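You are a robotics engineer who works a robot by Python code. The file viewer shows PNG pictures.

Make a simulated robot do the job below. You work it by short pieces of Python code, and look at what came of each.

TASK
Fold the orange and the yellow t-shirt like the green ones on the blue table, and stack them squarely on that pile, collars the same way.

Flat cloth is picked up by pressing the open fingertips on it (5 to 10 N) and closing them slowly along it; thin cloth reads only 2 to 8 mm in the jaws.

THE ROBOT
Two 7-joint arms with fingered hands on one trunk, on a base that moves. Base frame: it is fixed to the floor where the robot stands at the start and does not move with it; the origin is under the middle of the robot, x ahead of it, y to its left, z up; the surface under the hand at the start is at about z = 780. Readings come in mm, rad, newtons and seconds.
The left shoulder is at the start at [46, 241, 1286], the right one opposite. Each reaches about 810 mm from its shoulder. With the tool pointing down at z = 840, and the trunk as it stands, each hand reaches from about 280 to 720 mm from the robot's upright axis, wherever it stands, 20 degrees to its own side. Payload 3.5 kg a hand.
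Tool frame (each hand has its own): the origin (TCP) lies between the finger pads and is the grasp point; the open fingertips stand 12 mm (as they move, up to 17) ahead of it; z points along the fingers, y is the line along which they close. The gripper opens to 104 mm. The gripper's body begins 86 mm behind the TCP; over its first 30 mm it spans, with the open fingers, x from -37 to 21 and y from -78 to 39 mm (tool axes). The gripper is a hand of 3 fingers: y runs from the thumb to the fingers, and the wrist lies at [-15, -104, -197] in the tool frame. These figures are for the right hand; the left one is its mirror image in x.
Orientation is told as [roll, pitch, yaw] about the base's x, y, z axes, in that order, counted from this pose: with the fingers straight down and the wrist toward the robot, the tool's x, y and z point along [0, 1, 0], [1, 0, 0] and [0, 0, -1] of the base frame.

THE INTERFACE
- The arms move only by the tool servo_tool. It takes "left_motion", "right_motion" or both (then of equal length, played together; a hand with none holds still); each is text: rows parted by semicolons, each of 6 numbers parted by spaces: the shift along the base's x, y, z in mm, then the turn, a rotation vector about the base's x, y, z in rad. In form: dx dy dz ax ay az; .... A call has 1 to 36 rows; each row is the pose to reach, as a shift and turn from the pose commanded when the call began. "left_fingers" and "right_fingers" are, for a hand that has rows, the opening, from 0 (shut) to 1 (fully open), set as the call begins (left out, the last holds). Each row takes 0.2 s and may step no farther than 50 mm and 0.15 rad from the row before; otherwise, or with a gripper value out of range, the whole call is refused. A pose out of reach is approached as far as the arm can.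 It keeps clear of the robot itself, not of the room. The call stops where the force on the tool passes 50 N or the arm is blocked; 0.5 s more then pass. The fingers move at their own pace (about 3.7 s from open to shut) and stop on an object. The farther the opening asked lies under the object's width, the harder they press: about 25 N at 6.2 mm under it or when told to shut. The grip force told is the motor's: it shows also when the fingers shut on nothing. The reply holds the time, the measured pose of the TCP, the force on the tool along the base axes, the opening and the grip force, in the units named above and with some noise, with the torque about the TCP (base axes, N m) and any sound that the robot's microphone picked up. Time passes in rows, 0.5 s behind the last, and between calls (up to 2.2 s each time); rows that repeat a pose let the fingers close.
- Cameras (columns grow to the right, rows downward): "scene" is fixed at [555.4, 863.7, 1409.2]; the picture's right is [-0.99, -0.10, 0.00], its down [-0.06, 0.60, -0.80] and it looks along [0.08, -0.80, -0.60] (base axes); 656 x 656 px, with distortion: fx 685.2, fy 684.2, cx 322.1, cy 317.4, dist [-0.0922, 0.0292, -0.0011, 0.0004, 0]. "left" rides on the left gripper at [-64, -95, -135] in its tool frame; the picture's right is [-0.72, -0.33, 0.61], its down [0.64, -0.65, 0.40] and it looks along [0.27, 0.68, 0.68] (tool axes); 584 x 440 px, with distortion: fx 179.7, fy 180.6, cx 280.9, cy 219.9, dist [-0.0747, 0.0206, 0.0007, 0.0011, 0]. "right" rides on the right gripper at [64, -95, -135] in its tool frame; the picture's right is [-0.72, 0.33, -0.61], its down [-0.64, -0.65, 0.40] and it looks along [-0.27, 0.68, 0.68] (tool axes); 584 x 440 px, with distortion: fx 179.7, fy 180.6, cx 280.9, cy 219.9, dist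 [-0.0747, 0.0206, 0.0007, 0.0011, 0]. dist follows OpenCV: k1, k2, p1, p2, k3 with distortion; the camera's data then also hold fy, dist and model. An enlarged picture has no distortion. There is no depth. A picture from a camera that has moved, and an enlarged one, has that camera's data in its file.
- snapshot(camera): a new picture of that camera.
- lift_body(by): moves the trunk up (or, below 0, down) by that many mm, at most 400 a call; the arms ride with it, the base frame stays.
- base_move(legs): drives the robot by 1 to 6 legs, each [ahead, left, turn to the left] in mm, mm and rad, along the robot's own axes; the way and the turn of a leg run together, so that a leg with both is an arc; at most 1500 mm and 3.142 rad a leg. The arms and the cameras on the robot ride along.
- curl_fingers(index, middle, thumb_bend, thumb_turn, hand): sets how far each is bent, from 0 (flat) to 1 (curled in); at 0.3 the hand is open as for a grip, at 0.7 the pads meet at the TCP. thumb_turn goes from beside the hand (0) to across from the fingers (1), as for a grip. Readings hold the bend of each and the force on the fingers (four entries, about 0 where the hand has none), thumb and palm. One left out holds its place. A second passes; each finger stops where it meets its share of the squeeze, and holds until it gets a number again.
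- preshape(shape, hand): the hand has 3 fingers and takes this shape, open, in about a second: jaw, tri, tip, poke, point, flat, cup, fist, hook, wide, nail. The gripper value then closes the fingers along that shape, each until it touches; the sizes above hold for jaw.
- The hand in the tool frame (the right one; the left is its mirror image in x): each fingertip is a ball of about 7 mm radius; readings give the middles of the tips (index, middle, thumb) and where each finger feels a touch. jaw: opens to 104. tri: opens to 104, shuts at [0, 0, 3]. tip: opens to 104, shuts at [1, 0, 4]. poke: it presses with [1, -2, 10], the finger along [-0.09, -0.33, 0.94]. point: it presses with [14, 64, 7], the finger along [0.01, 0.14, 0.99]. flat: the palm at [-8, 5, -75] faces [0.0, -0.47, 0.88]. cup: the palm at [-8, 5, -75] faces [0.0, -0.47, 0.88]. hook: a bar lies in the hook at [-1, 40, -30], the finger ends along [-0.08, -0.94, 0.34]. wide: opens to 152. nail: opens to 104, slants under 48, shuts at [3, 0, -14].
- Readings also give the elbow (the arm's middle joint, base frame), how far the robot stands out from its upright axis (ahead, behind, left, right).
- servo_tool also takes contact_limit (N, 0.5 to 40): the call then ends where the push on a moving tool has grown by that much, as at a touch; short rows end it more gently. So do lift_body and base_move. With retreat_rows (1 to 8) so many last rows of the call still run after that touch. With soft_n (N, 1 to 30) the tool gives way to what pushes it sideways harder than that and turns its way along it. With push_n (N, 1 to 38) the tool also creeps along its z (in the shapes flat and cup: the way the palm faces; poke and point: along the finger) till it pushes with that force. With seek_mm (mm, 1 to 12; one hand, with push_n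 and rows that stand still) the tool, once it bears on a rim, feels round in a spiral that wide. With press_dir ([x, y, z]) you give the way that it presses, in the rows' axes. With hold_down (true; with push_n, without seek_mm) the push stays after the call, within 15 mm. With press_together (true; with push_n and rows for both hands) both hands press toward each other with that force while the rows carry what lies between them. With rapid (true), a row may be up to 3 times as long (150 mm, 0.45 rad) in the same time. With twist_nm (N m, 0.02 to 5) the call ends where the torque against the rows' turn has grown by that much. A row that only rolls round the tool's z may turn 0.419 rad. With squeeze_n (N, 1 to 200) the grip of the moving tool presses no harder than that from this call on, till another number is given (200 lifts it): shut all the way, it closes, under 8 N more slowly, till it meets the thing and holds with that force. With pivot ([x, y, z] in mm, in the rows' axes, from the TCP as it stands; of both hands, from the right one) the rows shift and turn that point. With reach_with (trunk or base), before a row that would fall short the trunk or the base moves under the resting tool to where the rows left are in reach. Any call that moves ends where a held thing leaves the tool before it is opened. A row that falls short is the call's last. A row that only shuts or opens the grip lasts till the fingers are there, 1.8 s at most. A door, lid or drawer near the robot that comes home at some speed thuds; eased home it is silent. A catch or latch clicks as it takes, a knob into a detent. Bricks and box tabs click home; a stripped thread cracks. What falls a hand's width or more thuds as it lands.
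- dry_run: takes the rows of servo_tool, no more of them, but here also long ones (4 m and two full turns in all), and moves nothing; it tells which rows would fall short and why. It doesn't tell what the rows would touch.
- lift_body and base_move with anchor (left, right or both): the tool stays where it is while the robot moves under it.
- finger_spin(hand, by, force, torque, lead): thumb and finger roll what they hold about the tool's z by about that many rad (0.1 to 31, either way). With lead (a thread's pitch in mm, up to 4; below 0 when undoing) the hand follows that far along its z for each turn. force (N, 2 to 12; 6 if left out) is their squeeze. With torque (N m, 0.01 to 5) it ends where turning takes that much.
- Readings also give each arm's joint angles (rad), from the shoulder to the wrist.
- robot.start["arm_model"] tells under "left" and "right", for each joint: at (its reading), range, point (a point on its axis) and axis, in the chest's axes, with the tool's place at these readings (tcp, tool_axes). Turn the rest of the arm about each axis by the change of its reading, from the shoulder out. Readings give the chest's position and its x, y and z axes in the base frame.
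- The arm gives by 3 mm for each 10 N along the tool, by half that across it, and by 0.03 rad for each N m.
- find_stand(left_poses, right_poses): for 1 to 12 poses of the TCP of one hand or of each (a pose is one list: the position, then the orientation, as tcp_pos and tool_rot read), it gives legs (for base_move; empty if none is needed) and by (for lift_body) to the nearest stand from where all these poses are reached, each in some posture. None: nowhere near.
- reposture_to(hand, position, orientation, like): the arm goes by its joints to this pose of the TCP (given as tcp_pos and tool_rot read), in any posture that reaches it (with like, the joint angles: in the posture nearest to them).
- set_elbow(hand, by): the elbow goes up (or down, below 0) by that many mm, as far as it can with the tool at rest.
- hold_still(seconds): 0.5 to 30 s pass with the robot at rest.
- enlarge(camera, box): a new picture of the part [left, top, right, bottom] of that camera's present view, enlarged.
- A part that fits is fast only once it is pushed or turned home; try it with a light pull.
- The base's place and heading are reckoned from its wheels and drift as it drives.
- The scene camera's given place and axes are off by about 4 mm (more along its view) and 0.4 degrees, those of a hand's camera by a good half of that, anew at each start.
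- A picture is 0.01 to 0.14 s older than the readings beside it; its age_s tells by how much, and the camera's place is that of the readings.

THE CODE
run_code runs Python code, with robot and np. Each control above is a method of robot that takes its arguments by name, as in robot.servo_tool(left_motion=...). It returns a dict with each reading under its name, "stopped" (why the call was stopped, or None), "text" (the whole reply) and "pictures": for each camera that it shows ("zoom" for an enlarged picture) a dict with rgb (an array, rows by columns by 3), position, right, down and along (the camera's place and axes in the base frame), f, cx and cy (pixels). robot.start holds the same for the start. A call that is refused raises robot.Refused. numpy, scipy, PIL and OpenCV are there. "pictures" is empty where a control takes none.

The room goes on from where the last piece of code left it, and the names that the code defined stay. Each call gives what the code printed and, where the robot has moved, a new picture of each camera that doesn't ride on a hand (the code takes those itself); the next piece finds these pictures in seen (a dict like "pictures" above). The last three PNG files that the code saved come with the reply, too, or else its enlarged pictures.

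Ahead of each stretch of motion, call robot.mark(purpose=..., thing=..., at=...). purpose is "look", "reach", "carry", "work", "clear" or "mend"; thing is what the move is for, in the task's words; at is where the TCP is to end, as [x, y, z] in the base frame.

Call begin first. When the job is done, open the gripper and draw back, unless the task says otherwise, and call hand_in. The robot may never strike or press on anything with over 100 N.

Request:
begin()

```text
The code runs in /workdir/runs/start0.
clock: 0.0
left_tcp_pos: [368.5, 253.3, 995.0]
left_tool_rot: [0.0, 0.0, 0.0]
left_contact_force: [0.0, 0.0, 0.0]
left_moment: [0.0, 0.0, 0.0]
left_grip_width: 103.7
left_grip_force: 0.0
left_shape: jaw
left_bend: [0.3, 0.3, 0.3, 0.97]
left_finger forces: [0.0, 0.0, 0.0, 0.0, 0.1, 0.2]
left_fingertips: [[-6.0, 57.7, 2.0], [10.9, 59.1, 4.0], [0.1, -59.2, 2.5]]
left_joint angles: [0.066, 0.419, -0.056, 2.496, 0.3, -1.777, 0.372]
left_elbow: [73.0, 362.0, 1010.0]
right_tcp_pos: [450.8, -141.1, 1021.0]
right_tool_rot: [0.0, 0.0, 0.0]
right_contact_force: [0.0, 0.0, 0.0]
right_moment: [0.0, 0.0, 0.0]
right_grip_width: 103.5
right_grip_force: 0.1
right_shape: jaw
right_bend: [0.3, 0.3, 0.3, 0.97]
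right_finger forces: [0.1, 0.1, 0.0, 0.0, 0.0, 0.1]
right_fingertips: [[5.7, 57.7, 2.7], [-11.0, 59.2, 4.5], [-0.4, -58.7, 2.6]]
right_joint angles: [0.899, 0.634, -0.976, 2.18, 0.503, -1.712, 1.108]
right_elbow: [246.0, -400.0, 1124.0]
trunk travel left (down, up): [-382.0, 372.0]
robot x, y, heading: [2.4, -0.5, -0.001]
stands out: [530.0, 240.0, 430.0, 470.0]
chest position: [25.7, 0.0, 1287.8]
chest axes: [[0.9975, 0.0, -0.0713], [0.0, 1.0, 0.0], [0.0713, 0.0, 0.9975]]
at 0 s; pictures: scene
```

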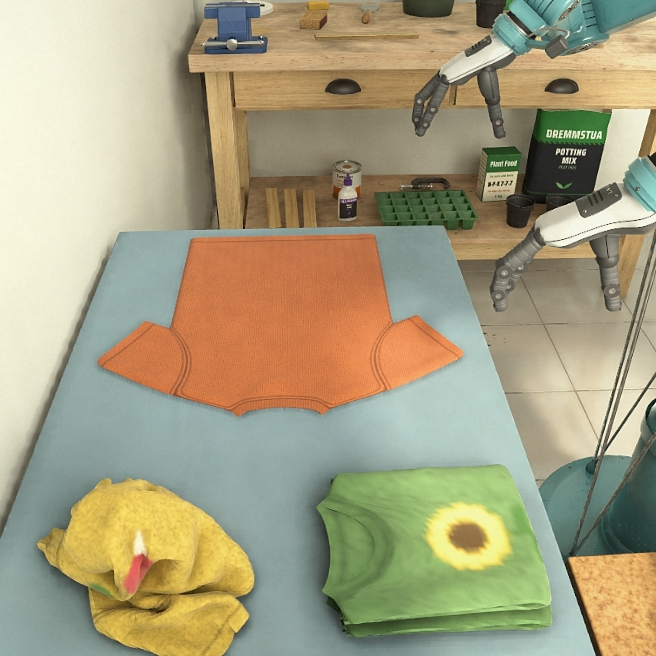

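```python
import numpy as np, cv2
from PIL import Image
print(robot.start.keys())
print(robot.start['text'])
for k,v in robot.start['pictures'].items():
    print(k,{a:(b if a!='rgb' else b.shape) for a,b in v.items()})
print(robot.start['arm_model'])
for c in ['left','right']:
    r=robot.snapshot(camera=c)
    p=r['pictures'][c]
    print({a:(b if a!='rgb' else b.shape) for a,b in p.items()})
    Image.fromarray(p['rgb']).resize((1168,880),Image.LANCZOS).save(f'{c}0.png')
r=robot.snapshot(camera='scene')
Image.fromarray(r['pictures']['scene']['rgb']).resize((1312,1312),Image.LANCZOS).save('scene0.png')
```

```text
dict_keys(['stopped', 'text', 'clock', 'left_tcp_pos', 'left_tool_rot', 'left_contact_force', 'left_moment', 'left_grip_width', 'left_grip_force', 'left_shape', 'left_bend', 'left_finger forces', 'left_fingertips', 'left_joint angles', 'left_elbow', 'right_tcp_pos', 'right_tool_rot', 'right_contact_force', 'right_moment', 'right_grip_width', 'right_grip_force', 'right_shape', 'right_bend', 'right_finger forces', 'right_fingertips', 'right_joint angles', 'right_elbow', 'trunk travel left (down, up)', 'robot x, y, heading', 'stands out', 'chest position', 'chest axes', 'pictures', 'arm_model'])
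clock: 0.0
left_tcp_pos: [368.5, 253.3, 995.0]
left_tool_rot: [0.0, 0.0, 0.0]
left_contact_force: [0.0, 0.0, 0.0]
left_moment: [0.0, 0.0, 0.0]
left_grip_width: 103.7
left_grip_force: 0.0
left_shape: jaw
left_bend: [0.3, 0.3, 0.3, 0.97]
left_finger forces: [0.0, 0.0, 0.0, 0.0, 0.1, 0.2]
left_fingertips: [[-6.0, 57.7, 2.0], [10.9, 59.1, 4.0], [0.1, -59.2, 2.5]]
left_joint angles: [0.066, 0.419, -0.056, 2.496, 0.3, -1.777, 0.372]
left_elbow: [73.0, 362.0, 1010.0]
right_tcp_pos: [450.8, -141.1, 1021.0]
right_tool_rot: [0.0, 0.0, 0.0]
right_contact_force: [0.0, 0.0, 0.0]
right_moment: [0.0, 0.0, 0.0]
right_grip_width: 103.5
right_grip_force: 0.1
right_shape: jaw
right_bend: [0.3, 0.3, 0.3, 0.97]
right_finger forces: [0.1, 0.1, 0.0, 0.0, 0.0, 0.1]
right_fingertips: [[5.7, 57.7, 2.7], [-11.0, 59.2, 4.5], [-0.4, -58.7, 2.6]]
right_joint angles: [0.899, 0.634, -0.976, 2.18, 0.503, -1.712, 1.108]
right_elbow: [246.0, -400.0, 1124.0]
trunk travel left (down, up): [-382.0, 372.0]
robot x, y, heading: [2.4, -0.5, -0.001]
stands out: [530.0, 240.0, 430.0, 470.0]
chest position: [25.7, 0.0, 1287.8]
chest axes: [[0.9975, 0.0, -0.0713], [0.0, 1.0, 0.0], [0.0713, 0.0, 0.9975]]
scene {'position': array([ 555.4,  863.7, 1409.2]), 'right': array([-0.9949, -0.1008,  0.    ]), 'down': array([-0.0604,  0.5956, -0.801 ]), 'along': array([ 0.0808, -0.797 , -0.5986]), 'f': 685.2, 'cx': 322.1, 'cy': 317.4, 'fy': 684.2, 'dist': array([-0.0922,  0.0292, -0.0011,  0.0004,  0.    ]), 'model': 'radial', 'age_s': 0.027, 'rgb': (656, 656, 3)}
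right {'position': array([ 356.3,  -77.8, 1155.8]), 'right': array([ 0.326 , -0.719 ,  0.6137]), 'down': array([-0.6518, -0.6413, -0.405 ]), 'along': array([ 0.6848, -0.2679, -0.6777]), 'f': 179.7, 'cx': 280.9, 'cy': 219.9, 'fy': 180.6, 'dist': array([-0.0747,  0.0206,  0.0007,  0.0011,  0.    ]), 'model': 'radial', 'age_s': 0.027, 'rgb': (440, 584, 3)}
left {'position': array([ 273. ,  190.7, 1130.5]), 'right': array([-0.3251, -0.7196, -0.6136]), 'down': array([-0.652 ,  0.6405, -0.4058]), 'along': array([ 0.6851,  0.2681, -0.6774]), 'f': 179.7, 'cx': 280.9, 'cy': 219.9, 'fy': 180.6, 'dist': array([-0.0747,  0.0206,  0.0007,  0.0011,  0.    ]), 'model': 'radial', 'age_s': 0.032, 'rgb': (440, 584, 3)}
{'left': {'at': [0.0665, 0.41853, -0.05603, 2.49617, 0.3002, -1.77762, 0.37158], 'range': [[-1.15192, 2.96706], [-0.40143, 2.56563], [-2.56563, 2.56563], [0.03491, 2.51327], [-2.86234, 2.86234], [-2.00713, 2.00713], [-3.00197, 3.00197]], 'point': [[20.0, 173.5, 0.0], [20.0, 240.5, 0.0], [25.5, 277.3, -82.5], [67.0, 361.6, -273.7], [140.1, 335.8, -221.2], [244.5, 268.5, -78.4], [280.7, 268.5, -119.8]], 'axis': [[0.0, -1.0, 0.0], [0.9978, 0.0, 0.0665], [-0.0607, -0.4065, 0.9116], [-0.029, -0.9122, -0.4087], [-0.5516, 0.3555, -0.7545], [-0.2741, -0.9316, -0.2386], [-0.6578, 0.0006, 0.7532]], 'slides': [False, False, False, False, False, False, False], 'tcp': [362.9, 253.3, -267.6], 'tool_axes': [[0.0006, 1.0, -0.0002], [0.9974, -0.0006, 0.072], [0.072, -0.0003, -0.9974]]}, 'right': {'at': [0.89884, 0.63408, -0.97529, 2.18061, 0.50248, -1.71234, 1.10863], 'range': [[-1.15192, 2.96706], [-0.40143, 2.56563], [-2.56563, 2.56563], [0.03491, 2.51327], [-2.86234, 2.86234], [-2.00713, 2.00713], [-3.00197, 3.00197]], 'point': [[20.0, -173.5, 0.0], [20.0, -240.5, 0.0], [77.1, -294.1, -45.4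], [231.2, -400.0, -147.4], [279.5, -324.1, -121.7], [324.9, -156.3, -46.5], [361.0, -156.3, -88.0]], 'axis': [[0.0, -1.0, 0.0], [-0.6225, 0.0, -0.7826], [0.6305, -0.5924, -0.5015], [0.2552, -0.4519, 0.8548], [0.2397, 0.886, 0.3969], [0.6749, -0.4459, 0.588], [0.6572, 0.0007, -0.7537]], 'slides': [False, False, False, False, False, False, False], 'tcp': [443.1, -141.1, -235.8], 'tool_axes': [[-0.0004, 1.0, 0.0006], [0.9975, 0.0003, 0.0712], [0.0712, 0.0006, -0.9975]]}}
{'position': array([ 273. ,  190.7, 1130.5]), 'right': array([-0.3251, -0.7196, -0.6136]), 'down': array([-0.652 ,  0.6405, -0.4058]), 'along': array([ 0.6851,  0.2681, -0.6774]), 'f': 179.7, 'cx': 280.9, 'cy': 219.9, 'fy': 180.6, 'dist': array([-0.0747,  0.0206,  0.0007,  0.0011,  0.    ]), 'model': 'radial', 'age_s': 0.032, 'rgb': (440, 584, 3)}
{'position': array([ 356.3,  -77.8, 1155.8]), 'right': array([ 0.326 , -0.719 ,  0.6137]), 'down': array([-0.6518, -0.6413, -0.405 ]), 'along': array([ 0.6848, -0.2679, -0.6777]), 'f': 179.7, 'cx': 280.9, 'cy': 219.9, 'fy': 180.6, 'dist': array([-0.0747,  0.0206,  0.0007,  0.0011,  0.    ]), 'model': 'radial', 'age_s': 0.027, 'rgb': (440, 584, 3)}
at 0 s; pictures: left0.png, right0.png, scene0.png
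```

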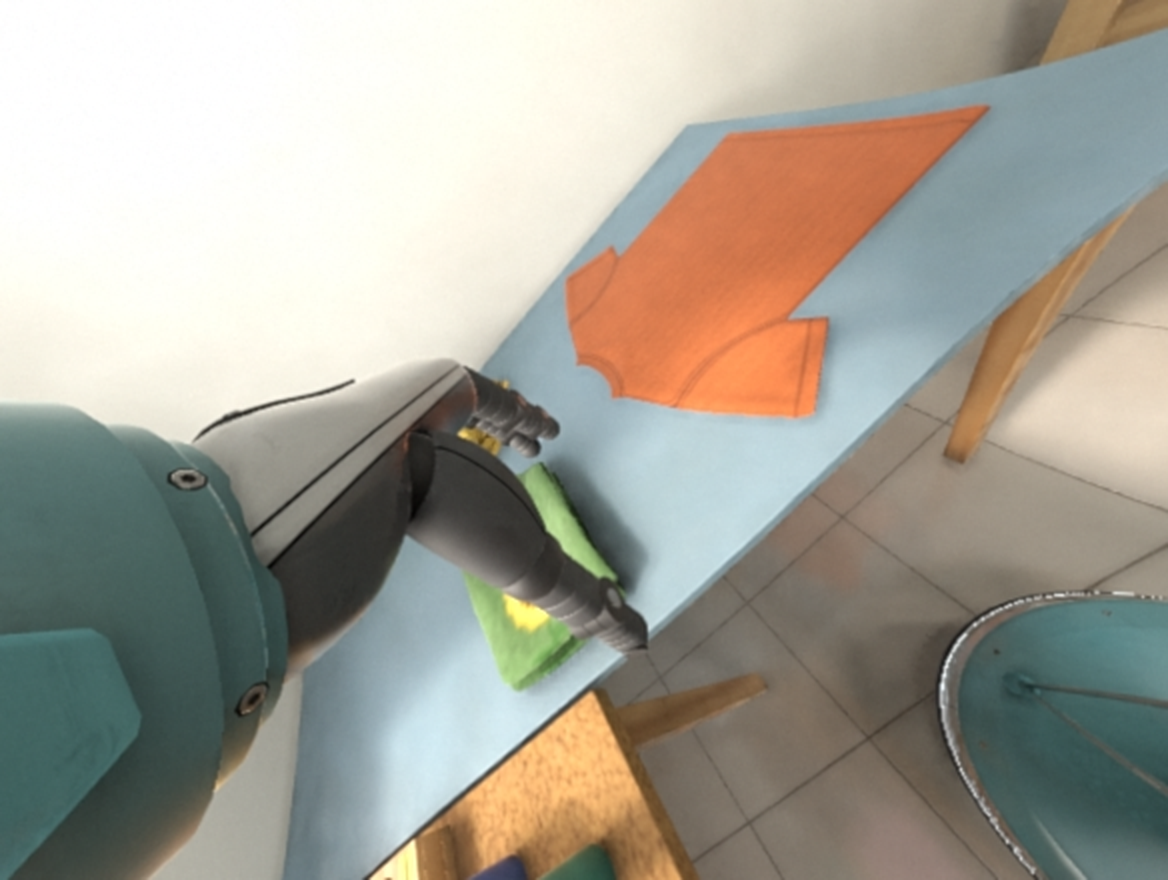

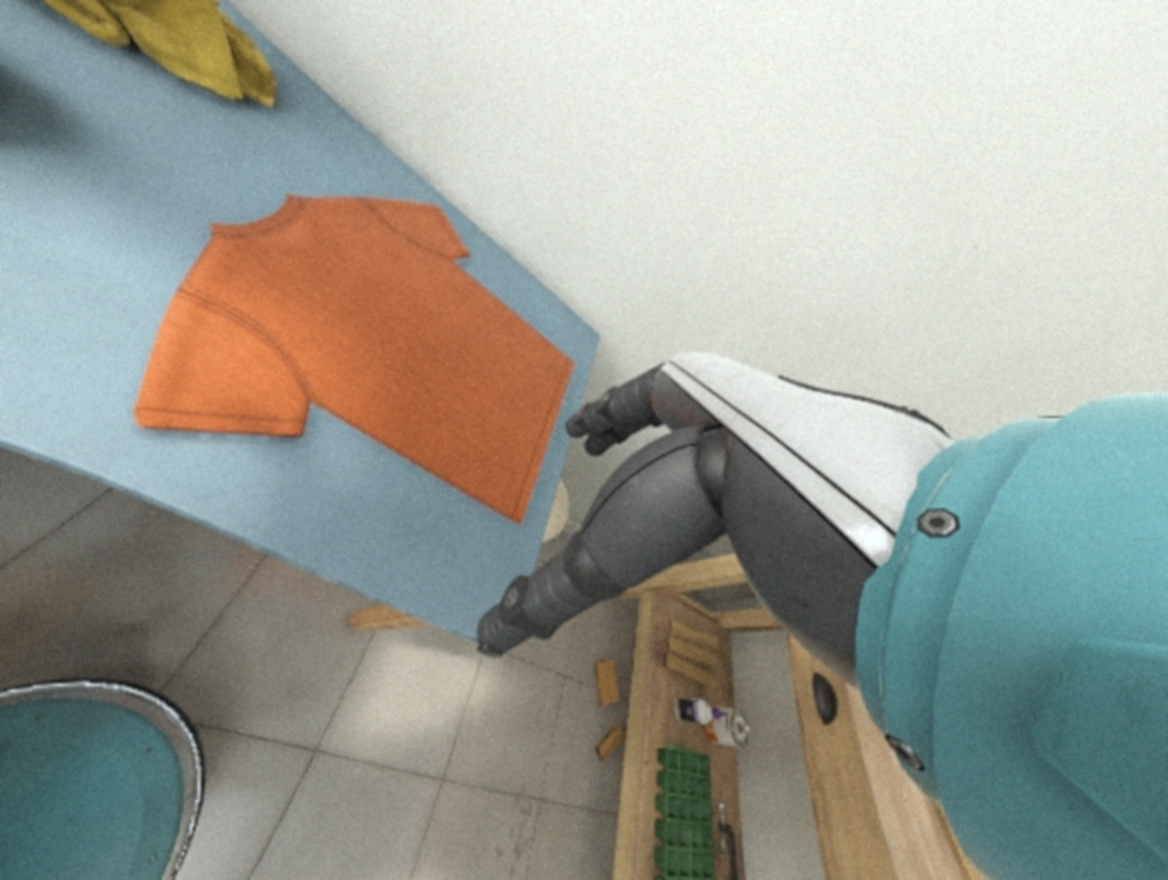

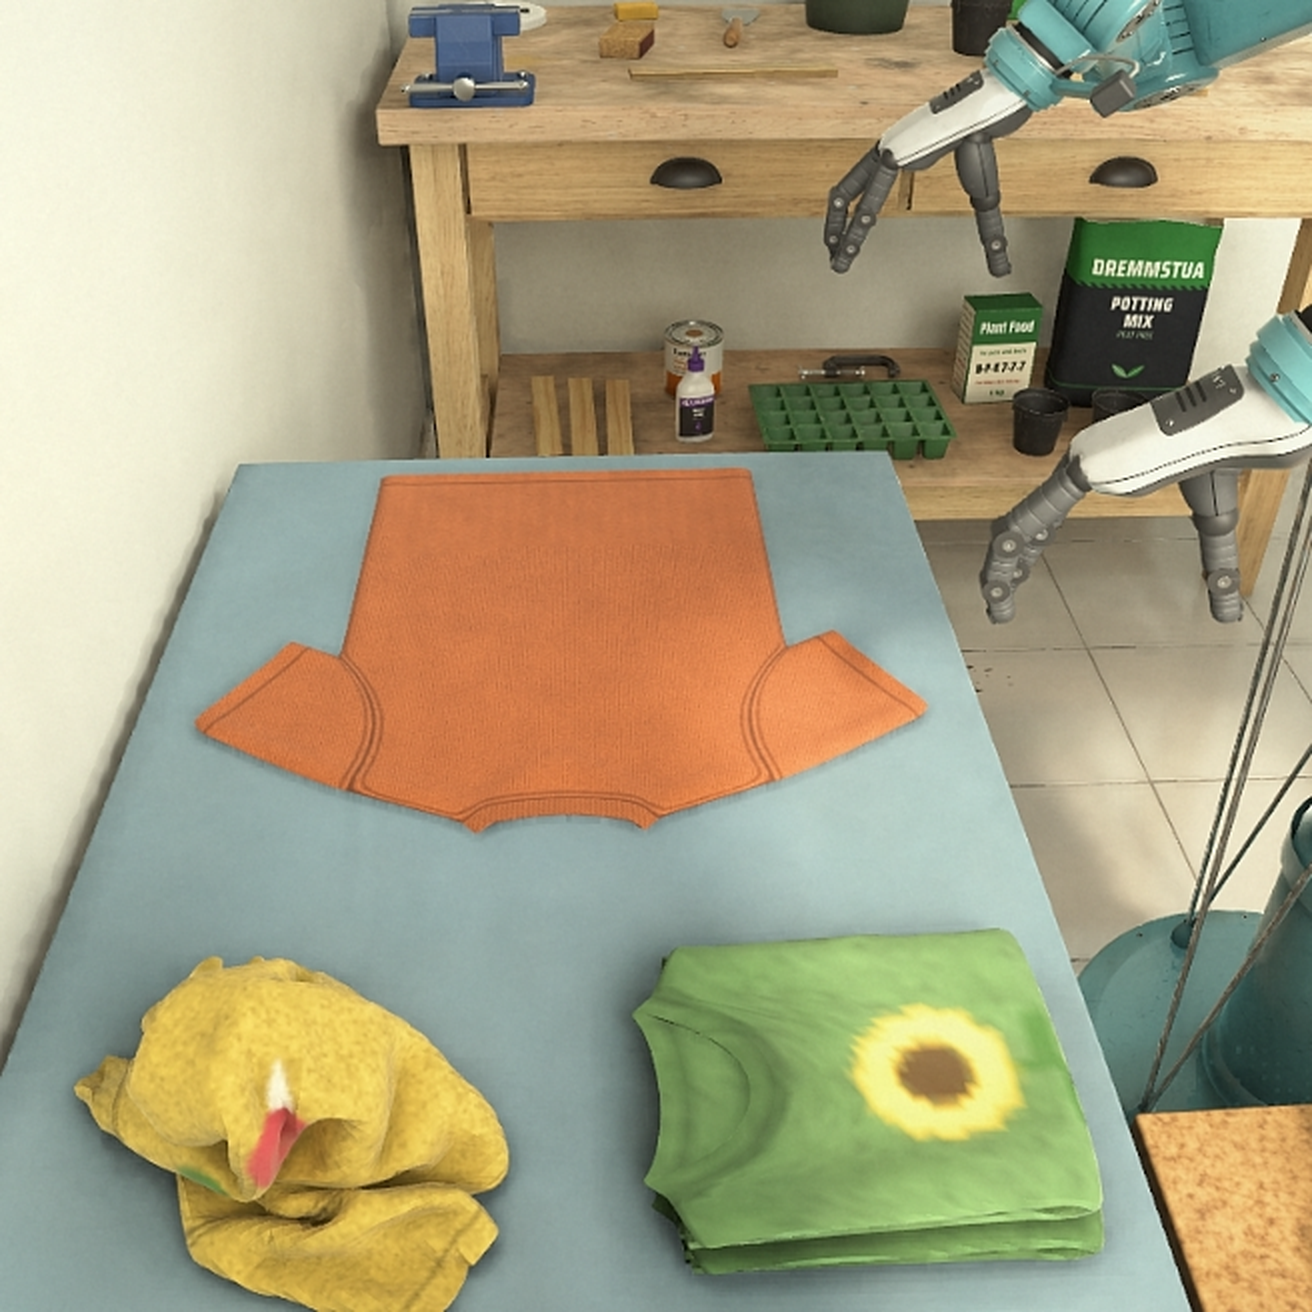

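```python
from PIL import ImageDraw
ZT=780.
def camK(p):
    K=np.array([[p['f'],0,p['cx']],[0,p.get('fy',p['f']),p['cy']],[0,0,1.]])
    d=np.array(p.get('dist',np.zeros(5)),float)
    R=np.array([p['right'],p['down'],p['along']],float)
    return K,d,R,np.array(p['position'],float)
def proj(p,P):
    K,d,R,c=camK(p)
    P=np.asarray(P,float); sh=P.shape
    Q=(P.reshape(-1,3)-c)@R.T
    z=np.where(Q[:,2]>1e-3,Q[:,2],np.nan)
    x=Q[:,0]/z;y=Q[:,1]/z
    r2=x*x+y*y
    k=1+d[0]*r2+d[1]*r2*r2+d[4]*r2**3
    xd=x*k+2*d[2]*x*y+d[3]*(r2+2*x*x); yd=y*k+d[2]*(r2+2*y*y)+2*d[3]*x*y
    return np.stack([K[0,0]*xd+K[0,2],K[1,1]*yd+K[1,2]],-1).reshape(sh[:-1]+(2,))
def ray(p,uv):
    K,d,R,c=camK(p)
    n=cv2.undistortPointsIter(np.array(uv,float).reshape(-1,1,2),K,d,None,None,(cv2.TERM_CRITERIA_COUNT|cv2.TERM_CRITERIA_EPS,100,1e-9)).reshape(-1,2)
    D=np.c_[n,np.ones(len(n))]@R
    return c,D/np.linalg.norm(D,axis=1,keepdims=True)
def unproj(p,uv,z=ZT):
    c,D=ray(p,uv)
    t=(np.asarray(z)-c[2])/D[:,2]
    return c+D*t[:,None]
def tri(obs):
    A=np.zeros((3,3));b=np.zeros(3);L=[]
    for p,uv in obs:
        c,D=ray(p,[uv]);D=D[0];M=np.eye(3)-np.outer(D,D);A+=M;b+=M@c;L.append((M,c))
    X=np.linalg.solve(A,b)
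    return X,[float(np.linalg.norm(M@(X-c))) for M,c in L]
def top(p,z=ZT,xr=(200,1100),yr=(-700,700),s=1.0,grid=50,name=None,pts=None):
    # image: up = +x, left = +y
    xs=np.arange(xr[1],xr[0],-1/s); ys=np.arange(yr[1],yr[0],-1/s)
    X,Y=np.meshgrid(xs,ys,indexing='ij')
    uv=proj(p,np.stack([X,Y,np.full_like(X,z)],-1)).astype(np.float32)
    uv=np.nan_to_num(uv,nan=-10)
    im=cv2.remap(p['rgb'],uv[...,0],uv[...,1],cv2.INTER_CUBIC)
    if name is None: return im
    I=Image.fromarray(im).convert('RGBA'); O=Image.new('RGBA',I.size,(0,0,0,0)); d=ImageDraw.Draw(O)
    if grid:
        for x in np.arange(np.ceil(xr[0]/grid)*grid,xr[1],grid):
            v=(xr[1]-x)*s; d.line([(0,v),(I.size[0],v)],fill=(0,0,0,90 if x%100==0 else 35)); d.text((2,v),str(int(x)),fill=(255,0,255,255))
        for y in np.arange(np.ceil(yr[0]/grid)*grid,yr[1],grid):
            u=(yr[1]-y)*s; d.line([(u,0),(u,I.size[1])],fill=(0,0,0,90 if y%100==0 else 35)); d.text((u+1,2),str(int(y)),fill=(255,0,255,255))
    if pts is not None:
        for q in pts:
            u=(yr[1]-q[1])*s; v=(xr[1]-q[0])*s; d.ellipse([u-3,v-3,u+3,v+3],outline=(0,0,255,255))
    Image.alpha_composite(I,O).convert('RGB').save(name)
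    return im
def snap(c): return robot.snapshot(camera=c)['pictures'][c]
def show(p,name,k=2): 
    h,w=p['rgb'].shape[:2]; Image.fromarray(p['rgb']).resize((int(w*k),int(h*k)),Image.LANCZOS).save(name)
def zoom(c,box,name=None):
    r=robot.enlarge(camera=c,box=list(box)); p=r['pictures']['zoom']
    if name: Image.fromarray(p['rgb']).save(name)
    return p
S0=snap('scene');L0=snap('left');R0=snap('right')
top(S0,name='top.png',xr=(200,1150),yr=(-700,700))
p=zoom('scene',(300,440,580,656),'z1.png');print(p['rgb'].shape)
p=zoom('scene',(20,440,280,656),'z2.png')
```

```text
(656, 656, 3)
at 0 s; pictures: top.png, z1.png, z2.png
```

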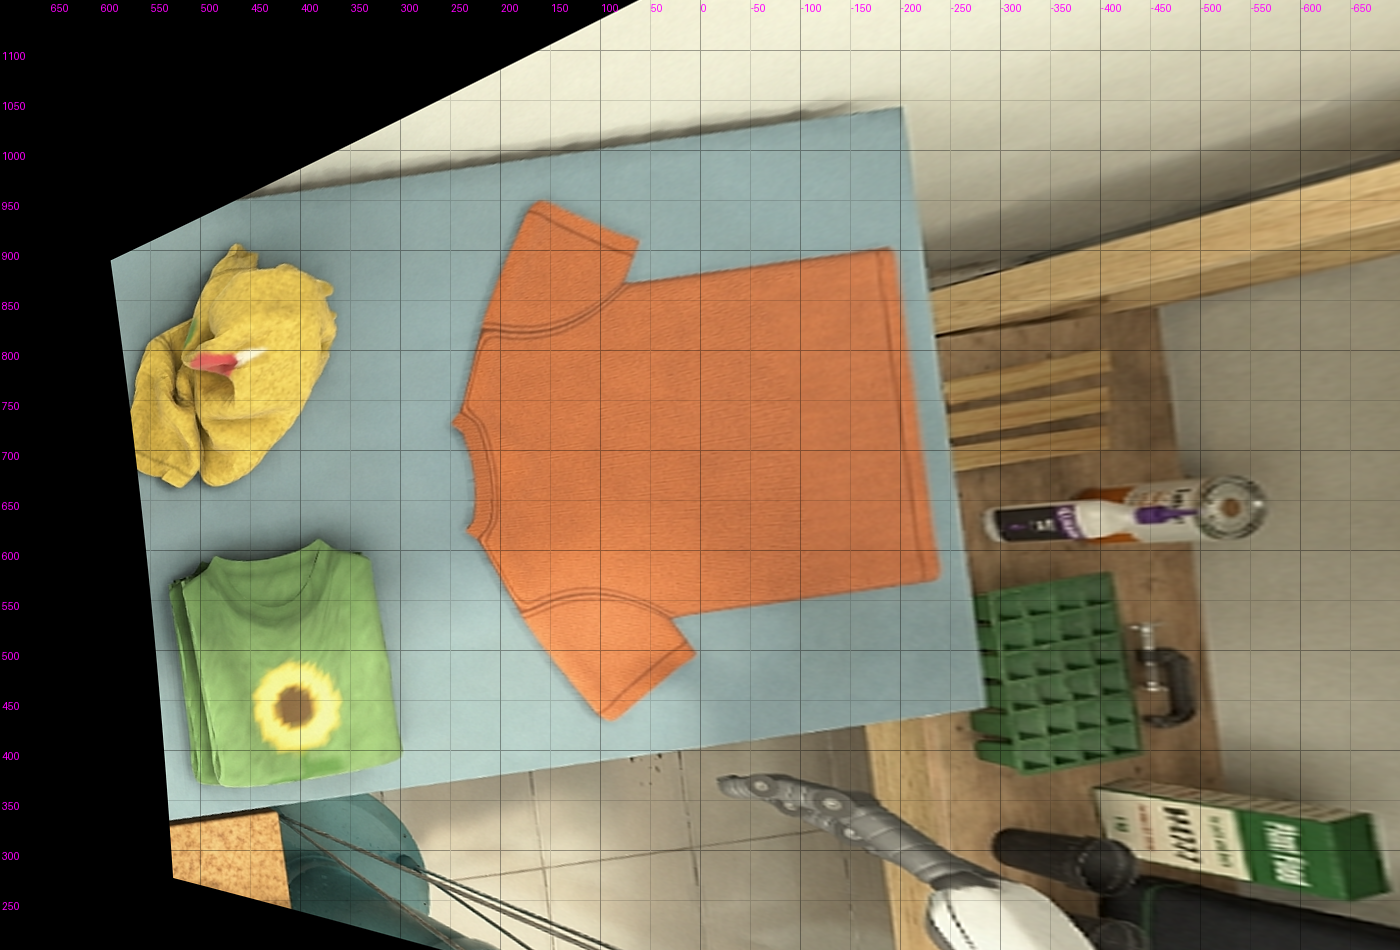

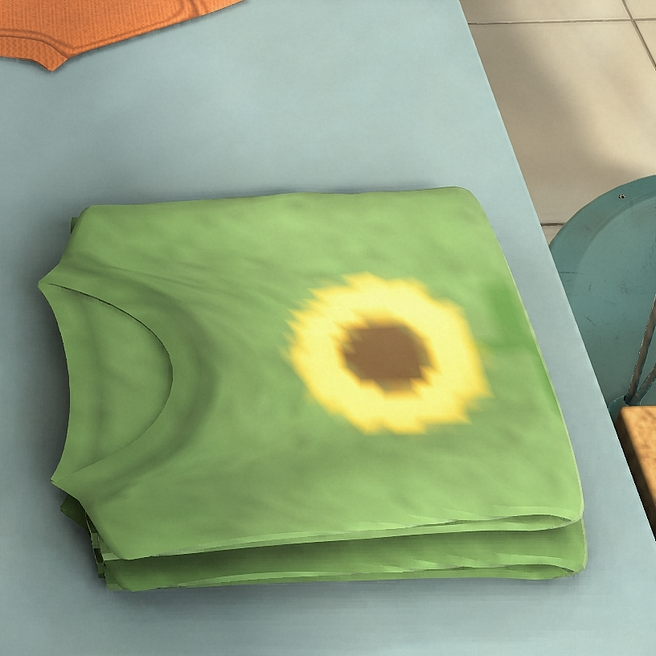

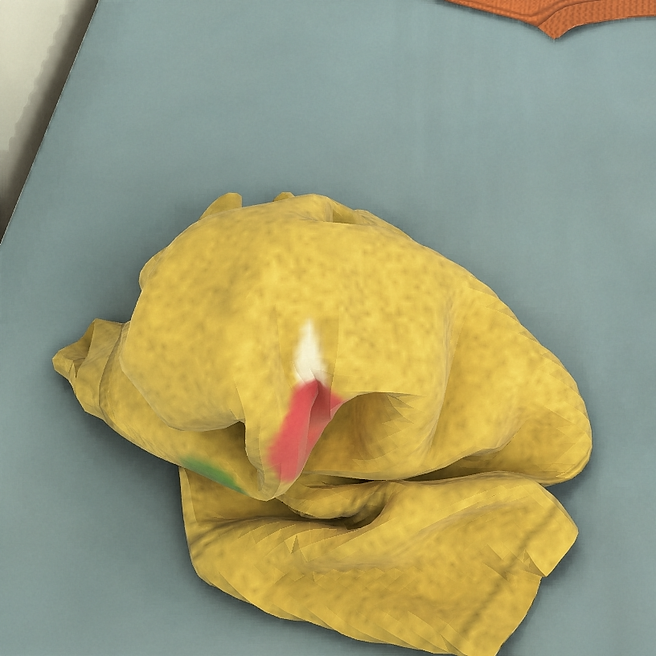

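```python
pts={'tabFR':((238/2,464/2),(686/2,126/2),(599/2,334/2)),
'hemNear':((751/2,470/2),(989/2,106/2),(521/2,522/2)),
'hemFar':((382/2,477/2),(727/2,134/2),(573/2,363/2)),
'slvNearLo':((834/2,630/2),(829/2,318/2),(303/2,435/2)),
'slvNearHi':((928/2,708/2),(815/2,416/2),(137/2,424/2)),
'neckNear':((648/2,829/2),(613/2,397/2),(212/2,225/2)),
'neckFar':((478/2,833/2),(577/2,364/2),(288/2,195/2))}
for k,(a,b,c) in pts.items():
    f=lambda q:(q[0]-.25,q[1]-.25)
    print(k,*[np.round(v,1) for v in tri([(S0,f(a)),(L0,f(b)),(R0,f(c))])], unproj(S0,[f(a)]).round(1),unproj(L0,[f(b)]).round(1),unproj(R0,[f(c)]).round(1))
top(L0,name='topL.png',xr=(-100,1150),yr=(-500,1300),s=0.8)
top(R0,name='topR.png',xr=(-100,1150),yr=(-700,1100),s=0.8)
p=zoom('left',(120,280,380,440),'z1.png')
```

```text
tabFR [1039.8 -191.7  785.1] [0.5 0.4 0.2] [[1044.3 -201.2  780. ]] [[1050.2 -197.1  780. ]] [[1049. -193.  780.]]
hemNear [ 570.6 -219.8  790.5] [2.2 0.7 2.4] [[ 569. -236.  780.]] [[ 579.7 -231.6  780. ]] [[ 579.4 -225.6  780. ]]
hemFar [ 897.8 -176.8  787.1] [1.2 1.4 2.4] [[ 903.1 -190.1  780. ]] [[ 913.3 -186.4  780. ]] [[ 904.2 -177.3  780. ]]
slvNearLo [499.2  14.6 788.1] [2.9 1.  3.5] [[495.6   4.4 780. ]] [[503.9  11.6 780. ]] [[505.9  15.6 780. ]]
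slvNearHi [431.1  96.9 784.4] [1.5 1.8 3. ] [[428.9  92.5 780. ]] [[431.4  94.9 780. ]] [[435.1  99.8 780. ]]
neckNear [619.4 235.2 784.3] [3.4 1.4 2.6] [[617.1 234.1 780. ]] [[624.5 234.5 780. ]] [[625.7 239.9 780. ]]
neckFar [727.3 249.8 784.3] [3.3 1.5 2.5] [[725.8 249.  780. ]] [[733.5 249.1 780. ]] [[735.2 255.2 780. ]]
at 0 s; pictures: topL.png, topR.png, z1.png
```

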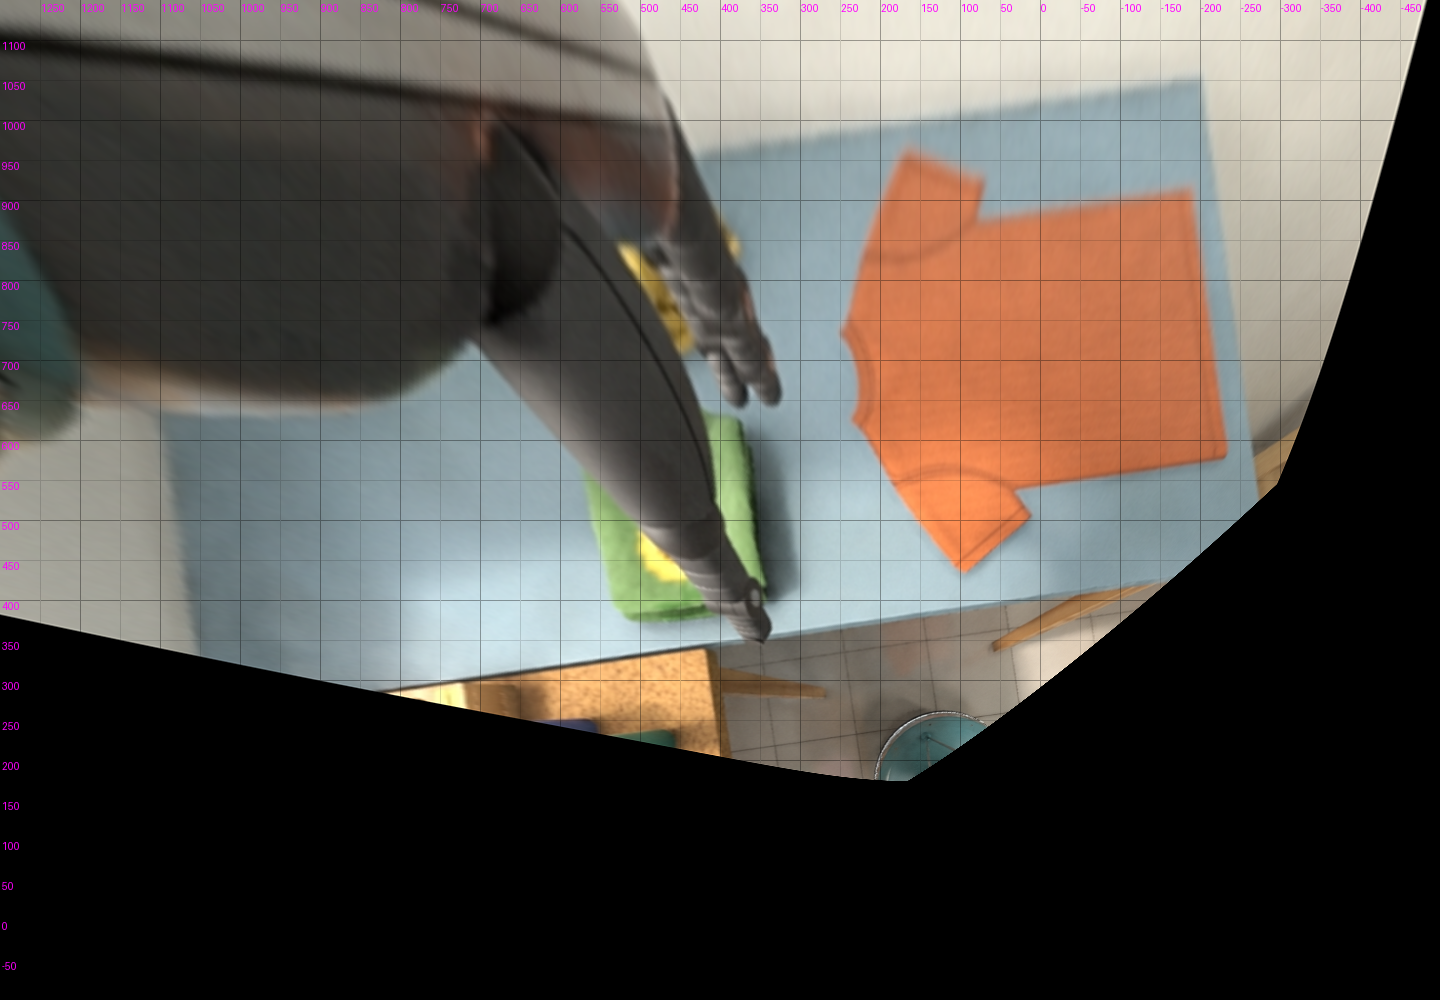

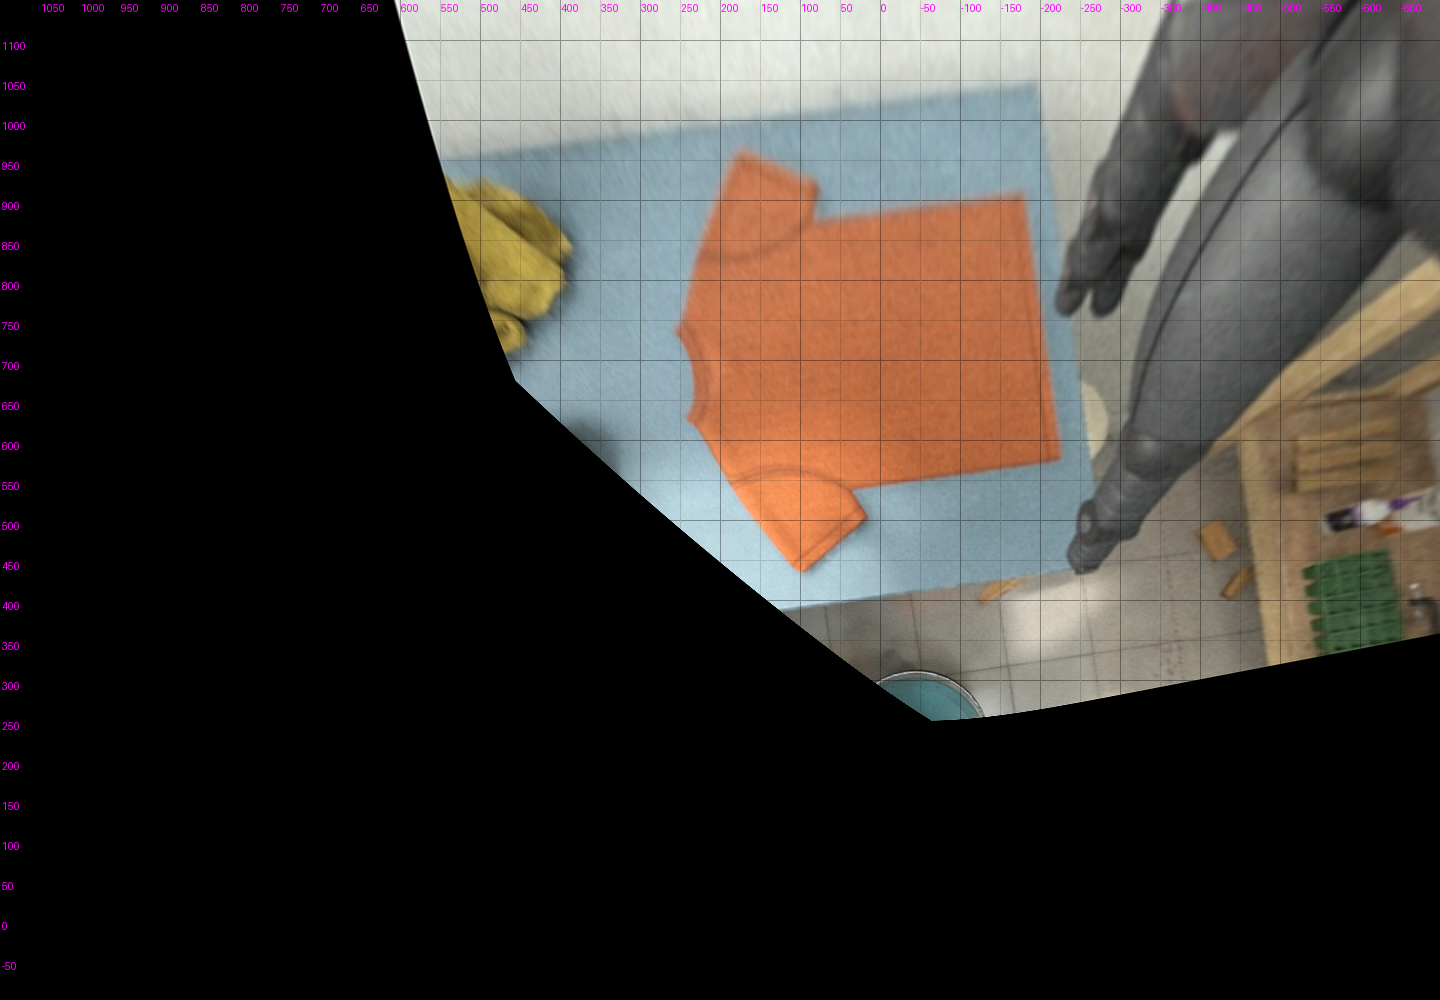

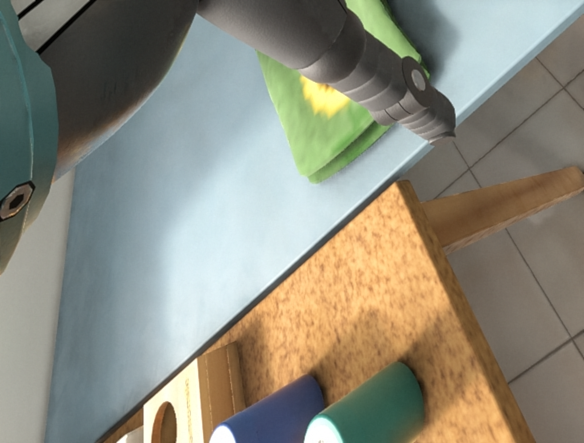

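```python
p=zoom('scene',(305,545,415,655),'z1.png')
p=zoom('scene',(455,545,565,655),'z2.png')
p=zoom('left',(215,220,345,350),'z3.png')
```

```text
at 0 s; pictures: z1.png, z2.png, z3.png
```

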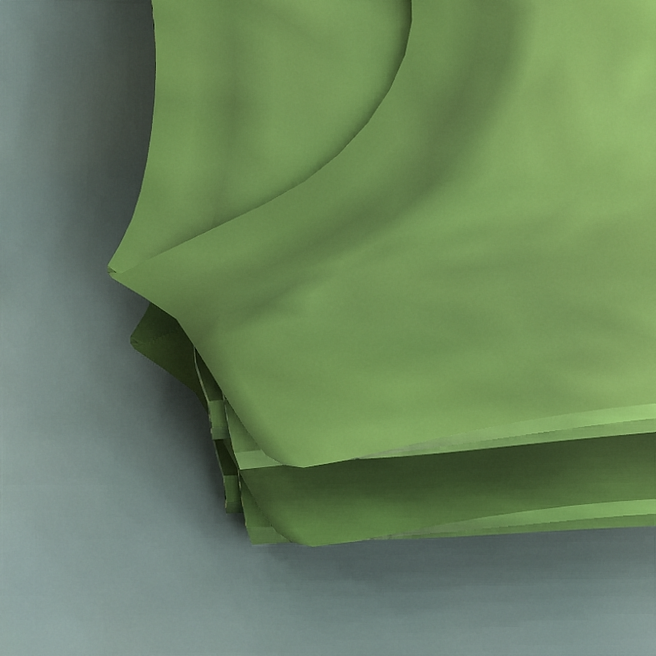

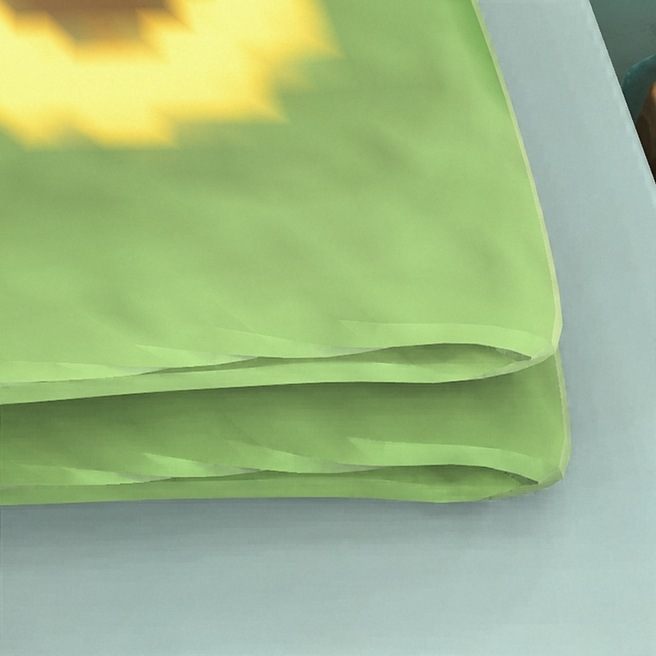

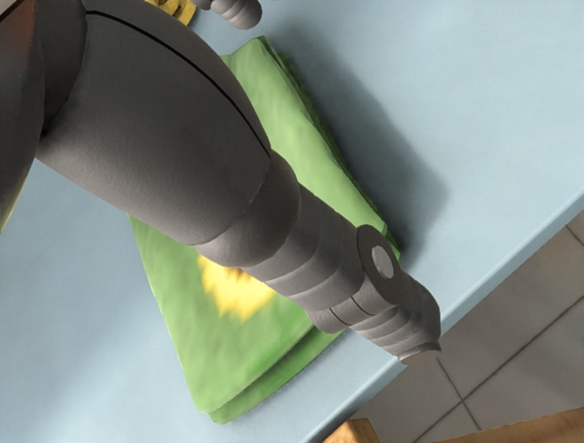

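```python
Z1=zoom('scene',(305,545,415,655));Z2=zoom('scene',(455,545,565,655));Z3=zoom('left',(215,220,345,350));Z4=zoom('scene',(300,440,580,656))
print({a:(b if a!='rgb' else b.shape) for a,b in Z3.items()})
TH=np.radians(7.9)
U=np.array([np.cos(TH),np.sin(TH),0]);V=np.array([-np.sin(TH),np.cos(TH),0]);Zv=np.array([0,0,1.])
RT=np.array([U,V,Zv])
def T(P): return np.asarray(P,float)@RT.T
def B(Q): return np.asarray(Q,float)@RT
for nm,o in {'topNL':[(Z2,(553,350)),(Z3,(197,410))],'botNL':[(Z2,(567,478)),(Z3,(215,423))],'topFR':[(Z4,(87,207)),(Z3,(262,37))],'topNR':[(Z4,(465,189)),(Z3,(388,228))]}.items():
    X,e=tri(o);print(nm,X.round(1),T(X).round(1),np.round(e,1))
for z in (800,810,820):
    print(z,T(unproj(Z4,[(87,207),(465,189),(583,512),(122,560),(39,284),(51,483)],z)).round(0).tolist())
print(T(unproj(Z4,[(586,570),(105,588)],785)).round(0).tolist())
print('table',T(unproj(S0,[(119,232),(443,225.5),(595,655),(0,538)],780)).round(0).tolist())
print('orange',T(unproj(S0,np.array([(751,470),(382,477),(834,630),(928,708),(648,829),(478,833),(195,723),(291,643),(340,657),(787,646),(775,780),(348,789)])/2-.25,783)).round(0).tolist())
```

```text
{'position': array([ 273. ,  190.7, 1130.5]), 'right': array([-0.3251, -0.7196, -0.6136]), 'down': array([-0.652 ,  0.6405, -0.4058]), 'along': array([ 0.6851,  0.2681, -0.6774]), 'f': 589.3, 'cx': 295.7, 'cy': -0.4, 'age_s': 0.032, 'rgb': (443, 584, 3)}
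topNL [377.2 499.8 813.6] [442.3 443.2 813.6] [1.4 1.4]
botNL [371.9 508.9 790.7] [438.3 452.9 790.7] [1.5 1.5]
topFR [589.1 357.8 811.5] [632.7 273.5 811.5] [0.1 0.1]
topNR [403.2 328.6 812.7] [444.5 270.  812.7] [0.1 0.1]
800 [[632.0, 264.0, 800.0], [440.0, 259.0, 800.0], [434.0, 434.0, 800.0], [628.0, 448.0, 800.0], [657.0, 310.0, 800.0], [655.0, 413.0, 800.0]]
810 [[633.0, 272.0, 810.0], [443.0, 268.0, 810.0], [438.0, 440.0, 810.0], [629.0, 453.0, 810.0], [658.0, 318.0, 810.0], [656.0, 419.0, 810.0]]
820 [[633.0, 281.0, 820.0], [447.0, 276.0, 820.0], [442.0, 445.0, 820.0], [629.0, 458.0, 820.0], [658.0, 325.0, 820.0], [656.0, 425.0, 820.0]]
[[435.0, 451.0, 785.0], [635.0, 451.0, 785.0]]
table [[1006.0, -342.0, 780.0], [400.0, -343.0, 780.0], [400.0, 480.0, 780.0], [1005.0, 329.0, 780.0]]
orange [[532.0, -307.0, 783.0], [867.0, -307.0, 783.0], [492.0, -60.0, 783.0], [439.0, 36.0, 783.0], [644.0, 150.0, 783.0], [753.0, 150.0, 783.0], [961.0, 34.0, 783.0], [908.0, -58.0, 783.0], [868.0, -39.0, 783.0], [531.0, -41.0, 783.0], [557.0, 107.0, 783.0], [842.0, 106.0, 783.0]]
at 0 s; pictures: 015_zoom.png, 016_zoom.png, 017_zoom.png
```

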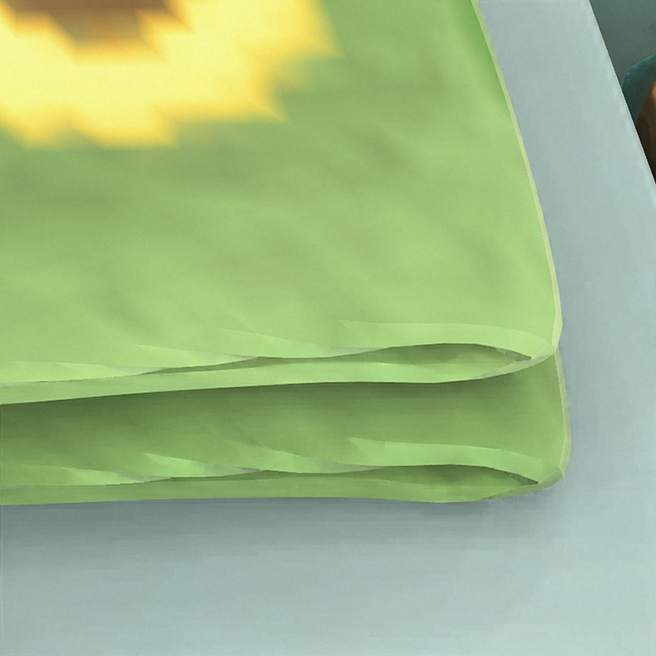

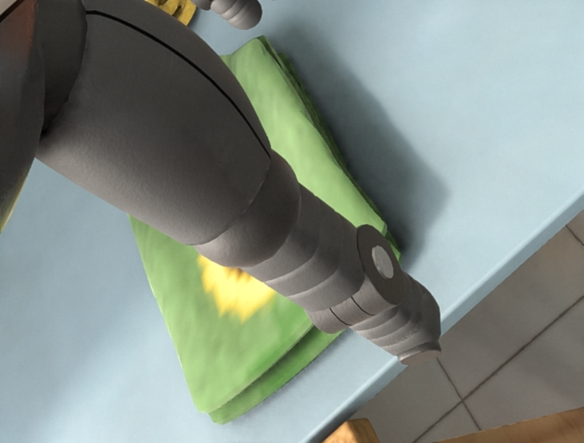

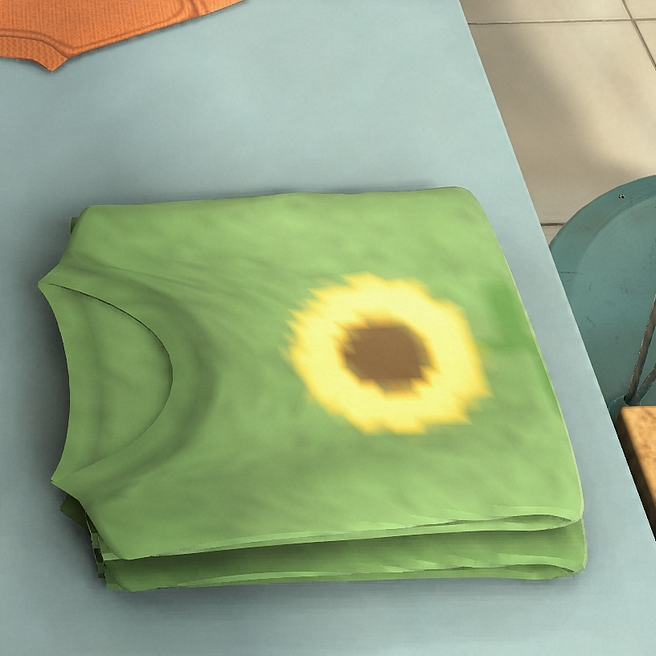

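```python
from scipy.spatial.transform import Rotation as Ro
def pose(u,v,z,yaw=0,pitch=0,roll=0): return [float(a) for a in B([u,v,z])]+[roll,pitch,float(yaw+TH)]
for Lp,Rp in [([pose(470,40,797),pose(750,40,797)],[pose(545,-285,797),pose(680,-285,797)]),
              ([pose(930,40,797)],[pose(855,-285,797)]),
              ([pose(470,40,797),pose(930,40,797)],[pose(545,-285,797),pose(855,-285,797)]),
              ([pose(540,450,830)],[pose(540,270,830)]),
              ([pose(850,420,830)],[pose(700,0,900)])]:
    r=robot.find_stand(left_poses=Lp,right_poses=Rp)
    print(r['text'] if isinstance(r,dict) and 'text' in r else r)
r=robot.dry_run(left_motion="500 -100 -198 0 0 0",right_motion="430 -30 -224 0 0 0");print(r['text'])
```

```text
legs: [[75.0, 0.0, 0.0]]
by: -200.0
legs: [[300.0, 0.0, 0.0]]
by: -100.0
legs: None
by: None
legs: [[75.0, 225.0, 0.0]]
by: -100.0
legs: [[225.0, 75.0, 0.0]]
by: -100.0
left hand would fall short: row 1 (row 1: the arm is stretched; short by 197.0 mm and 0.0 rad; no clear posture reaches the last pose from here; it does with the base 100.0 mm ahead and 0.0 to the left and the trunk moved by -300.0; with reach_with the robot looks for a place from which the rows are in reach)
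right hand would fall short: row 1 (row 1: the arm is stretched; short by 210.0 mm and 0.0 rad; no clear posture reaches the last pose from here; it does with the base 100.0 mm ahead and 0.0 to the left and the trunk moved by -300.0; with reach_with the robot looks for a place from which the rows are in reach)
left fingertips at the last pose, as now bent (base frame): [[927.0, 147.0, 794.0], [928.0, 164.0, 793.0], [810.0, 153.0, 795.0]]
right fingertips at the last pose, as now bent (base frame): [[939.0, -165.0, 794.0], [940.0, -182.0, 793.0], [822.0, -171.0, 795.0]]
at 0 s; pictures: scene
```

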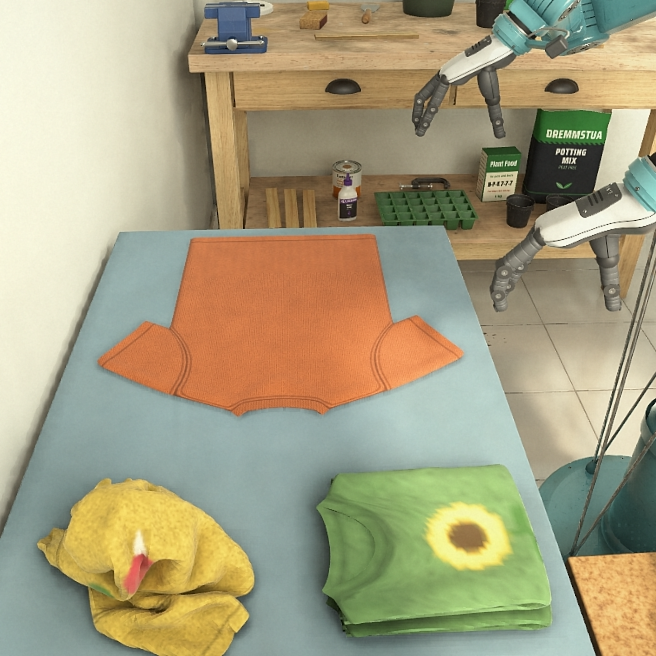

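```python
Za=zoom('scene',(480,200,656,580),'z1.png');Zb=zoom('left',(440,260,584,440),'z2.png');Zc=zoom('right',(0,300,160,440),'z3.png')
print(Za['rgb'].shape,Zb['rgb'].shape,Zc['rgb'].shape)
```

```text
(656, 656, 3) (443, 584, 3) (443, 584, 3)
at 0 s; pictures: z1.png, z2.png, z3.png
```

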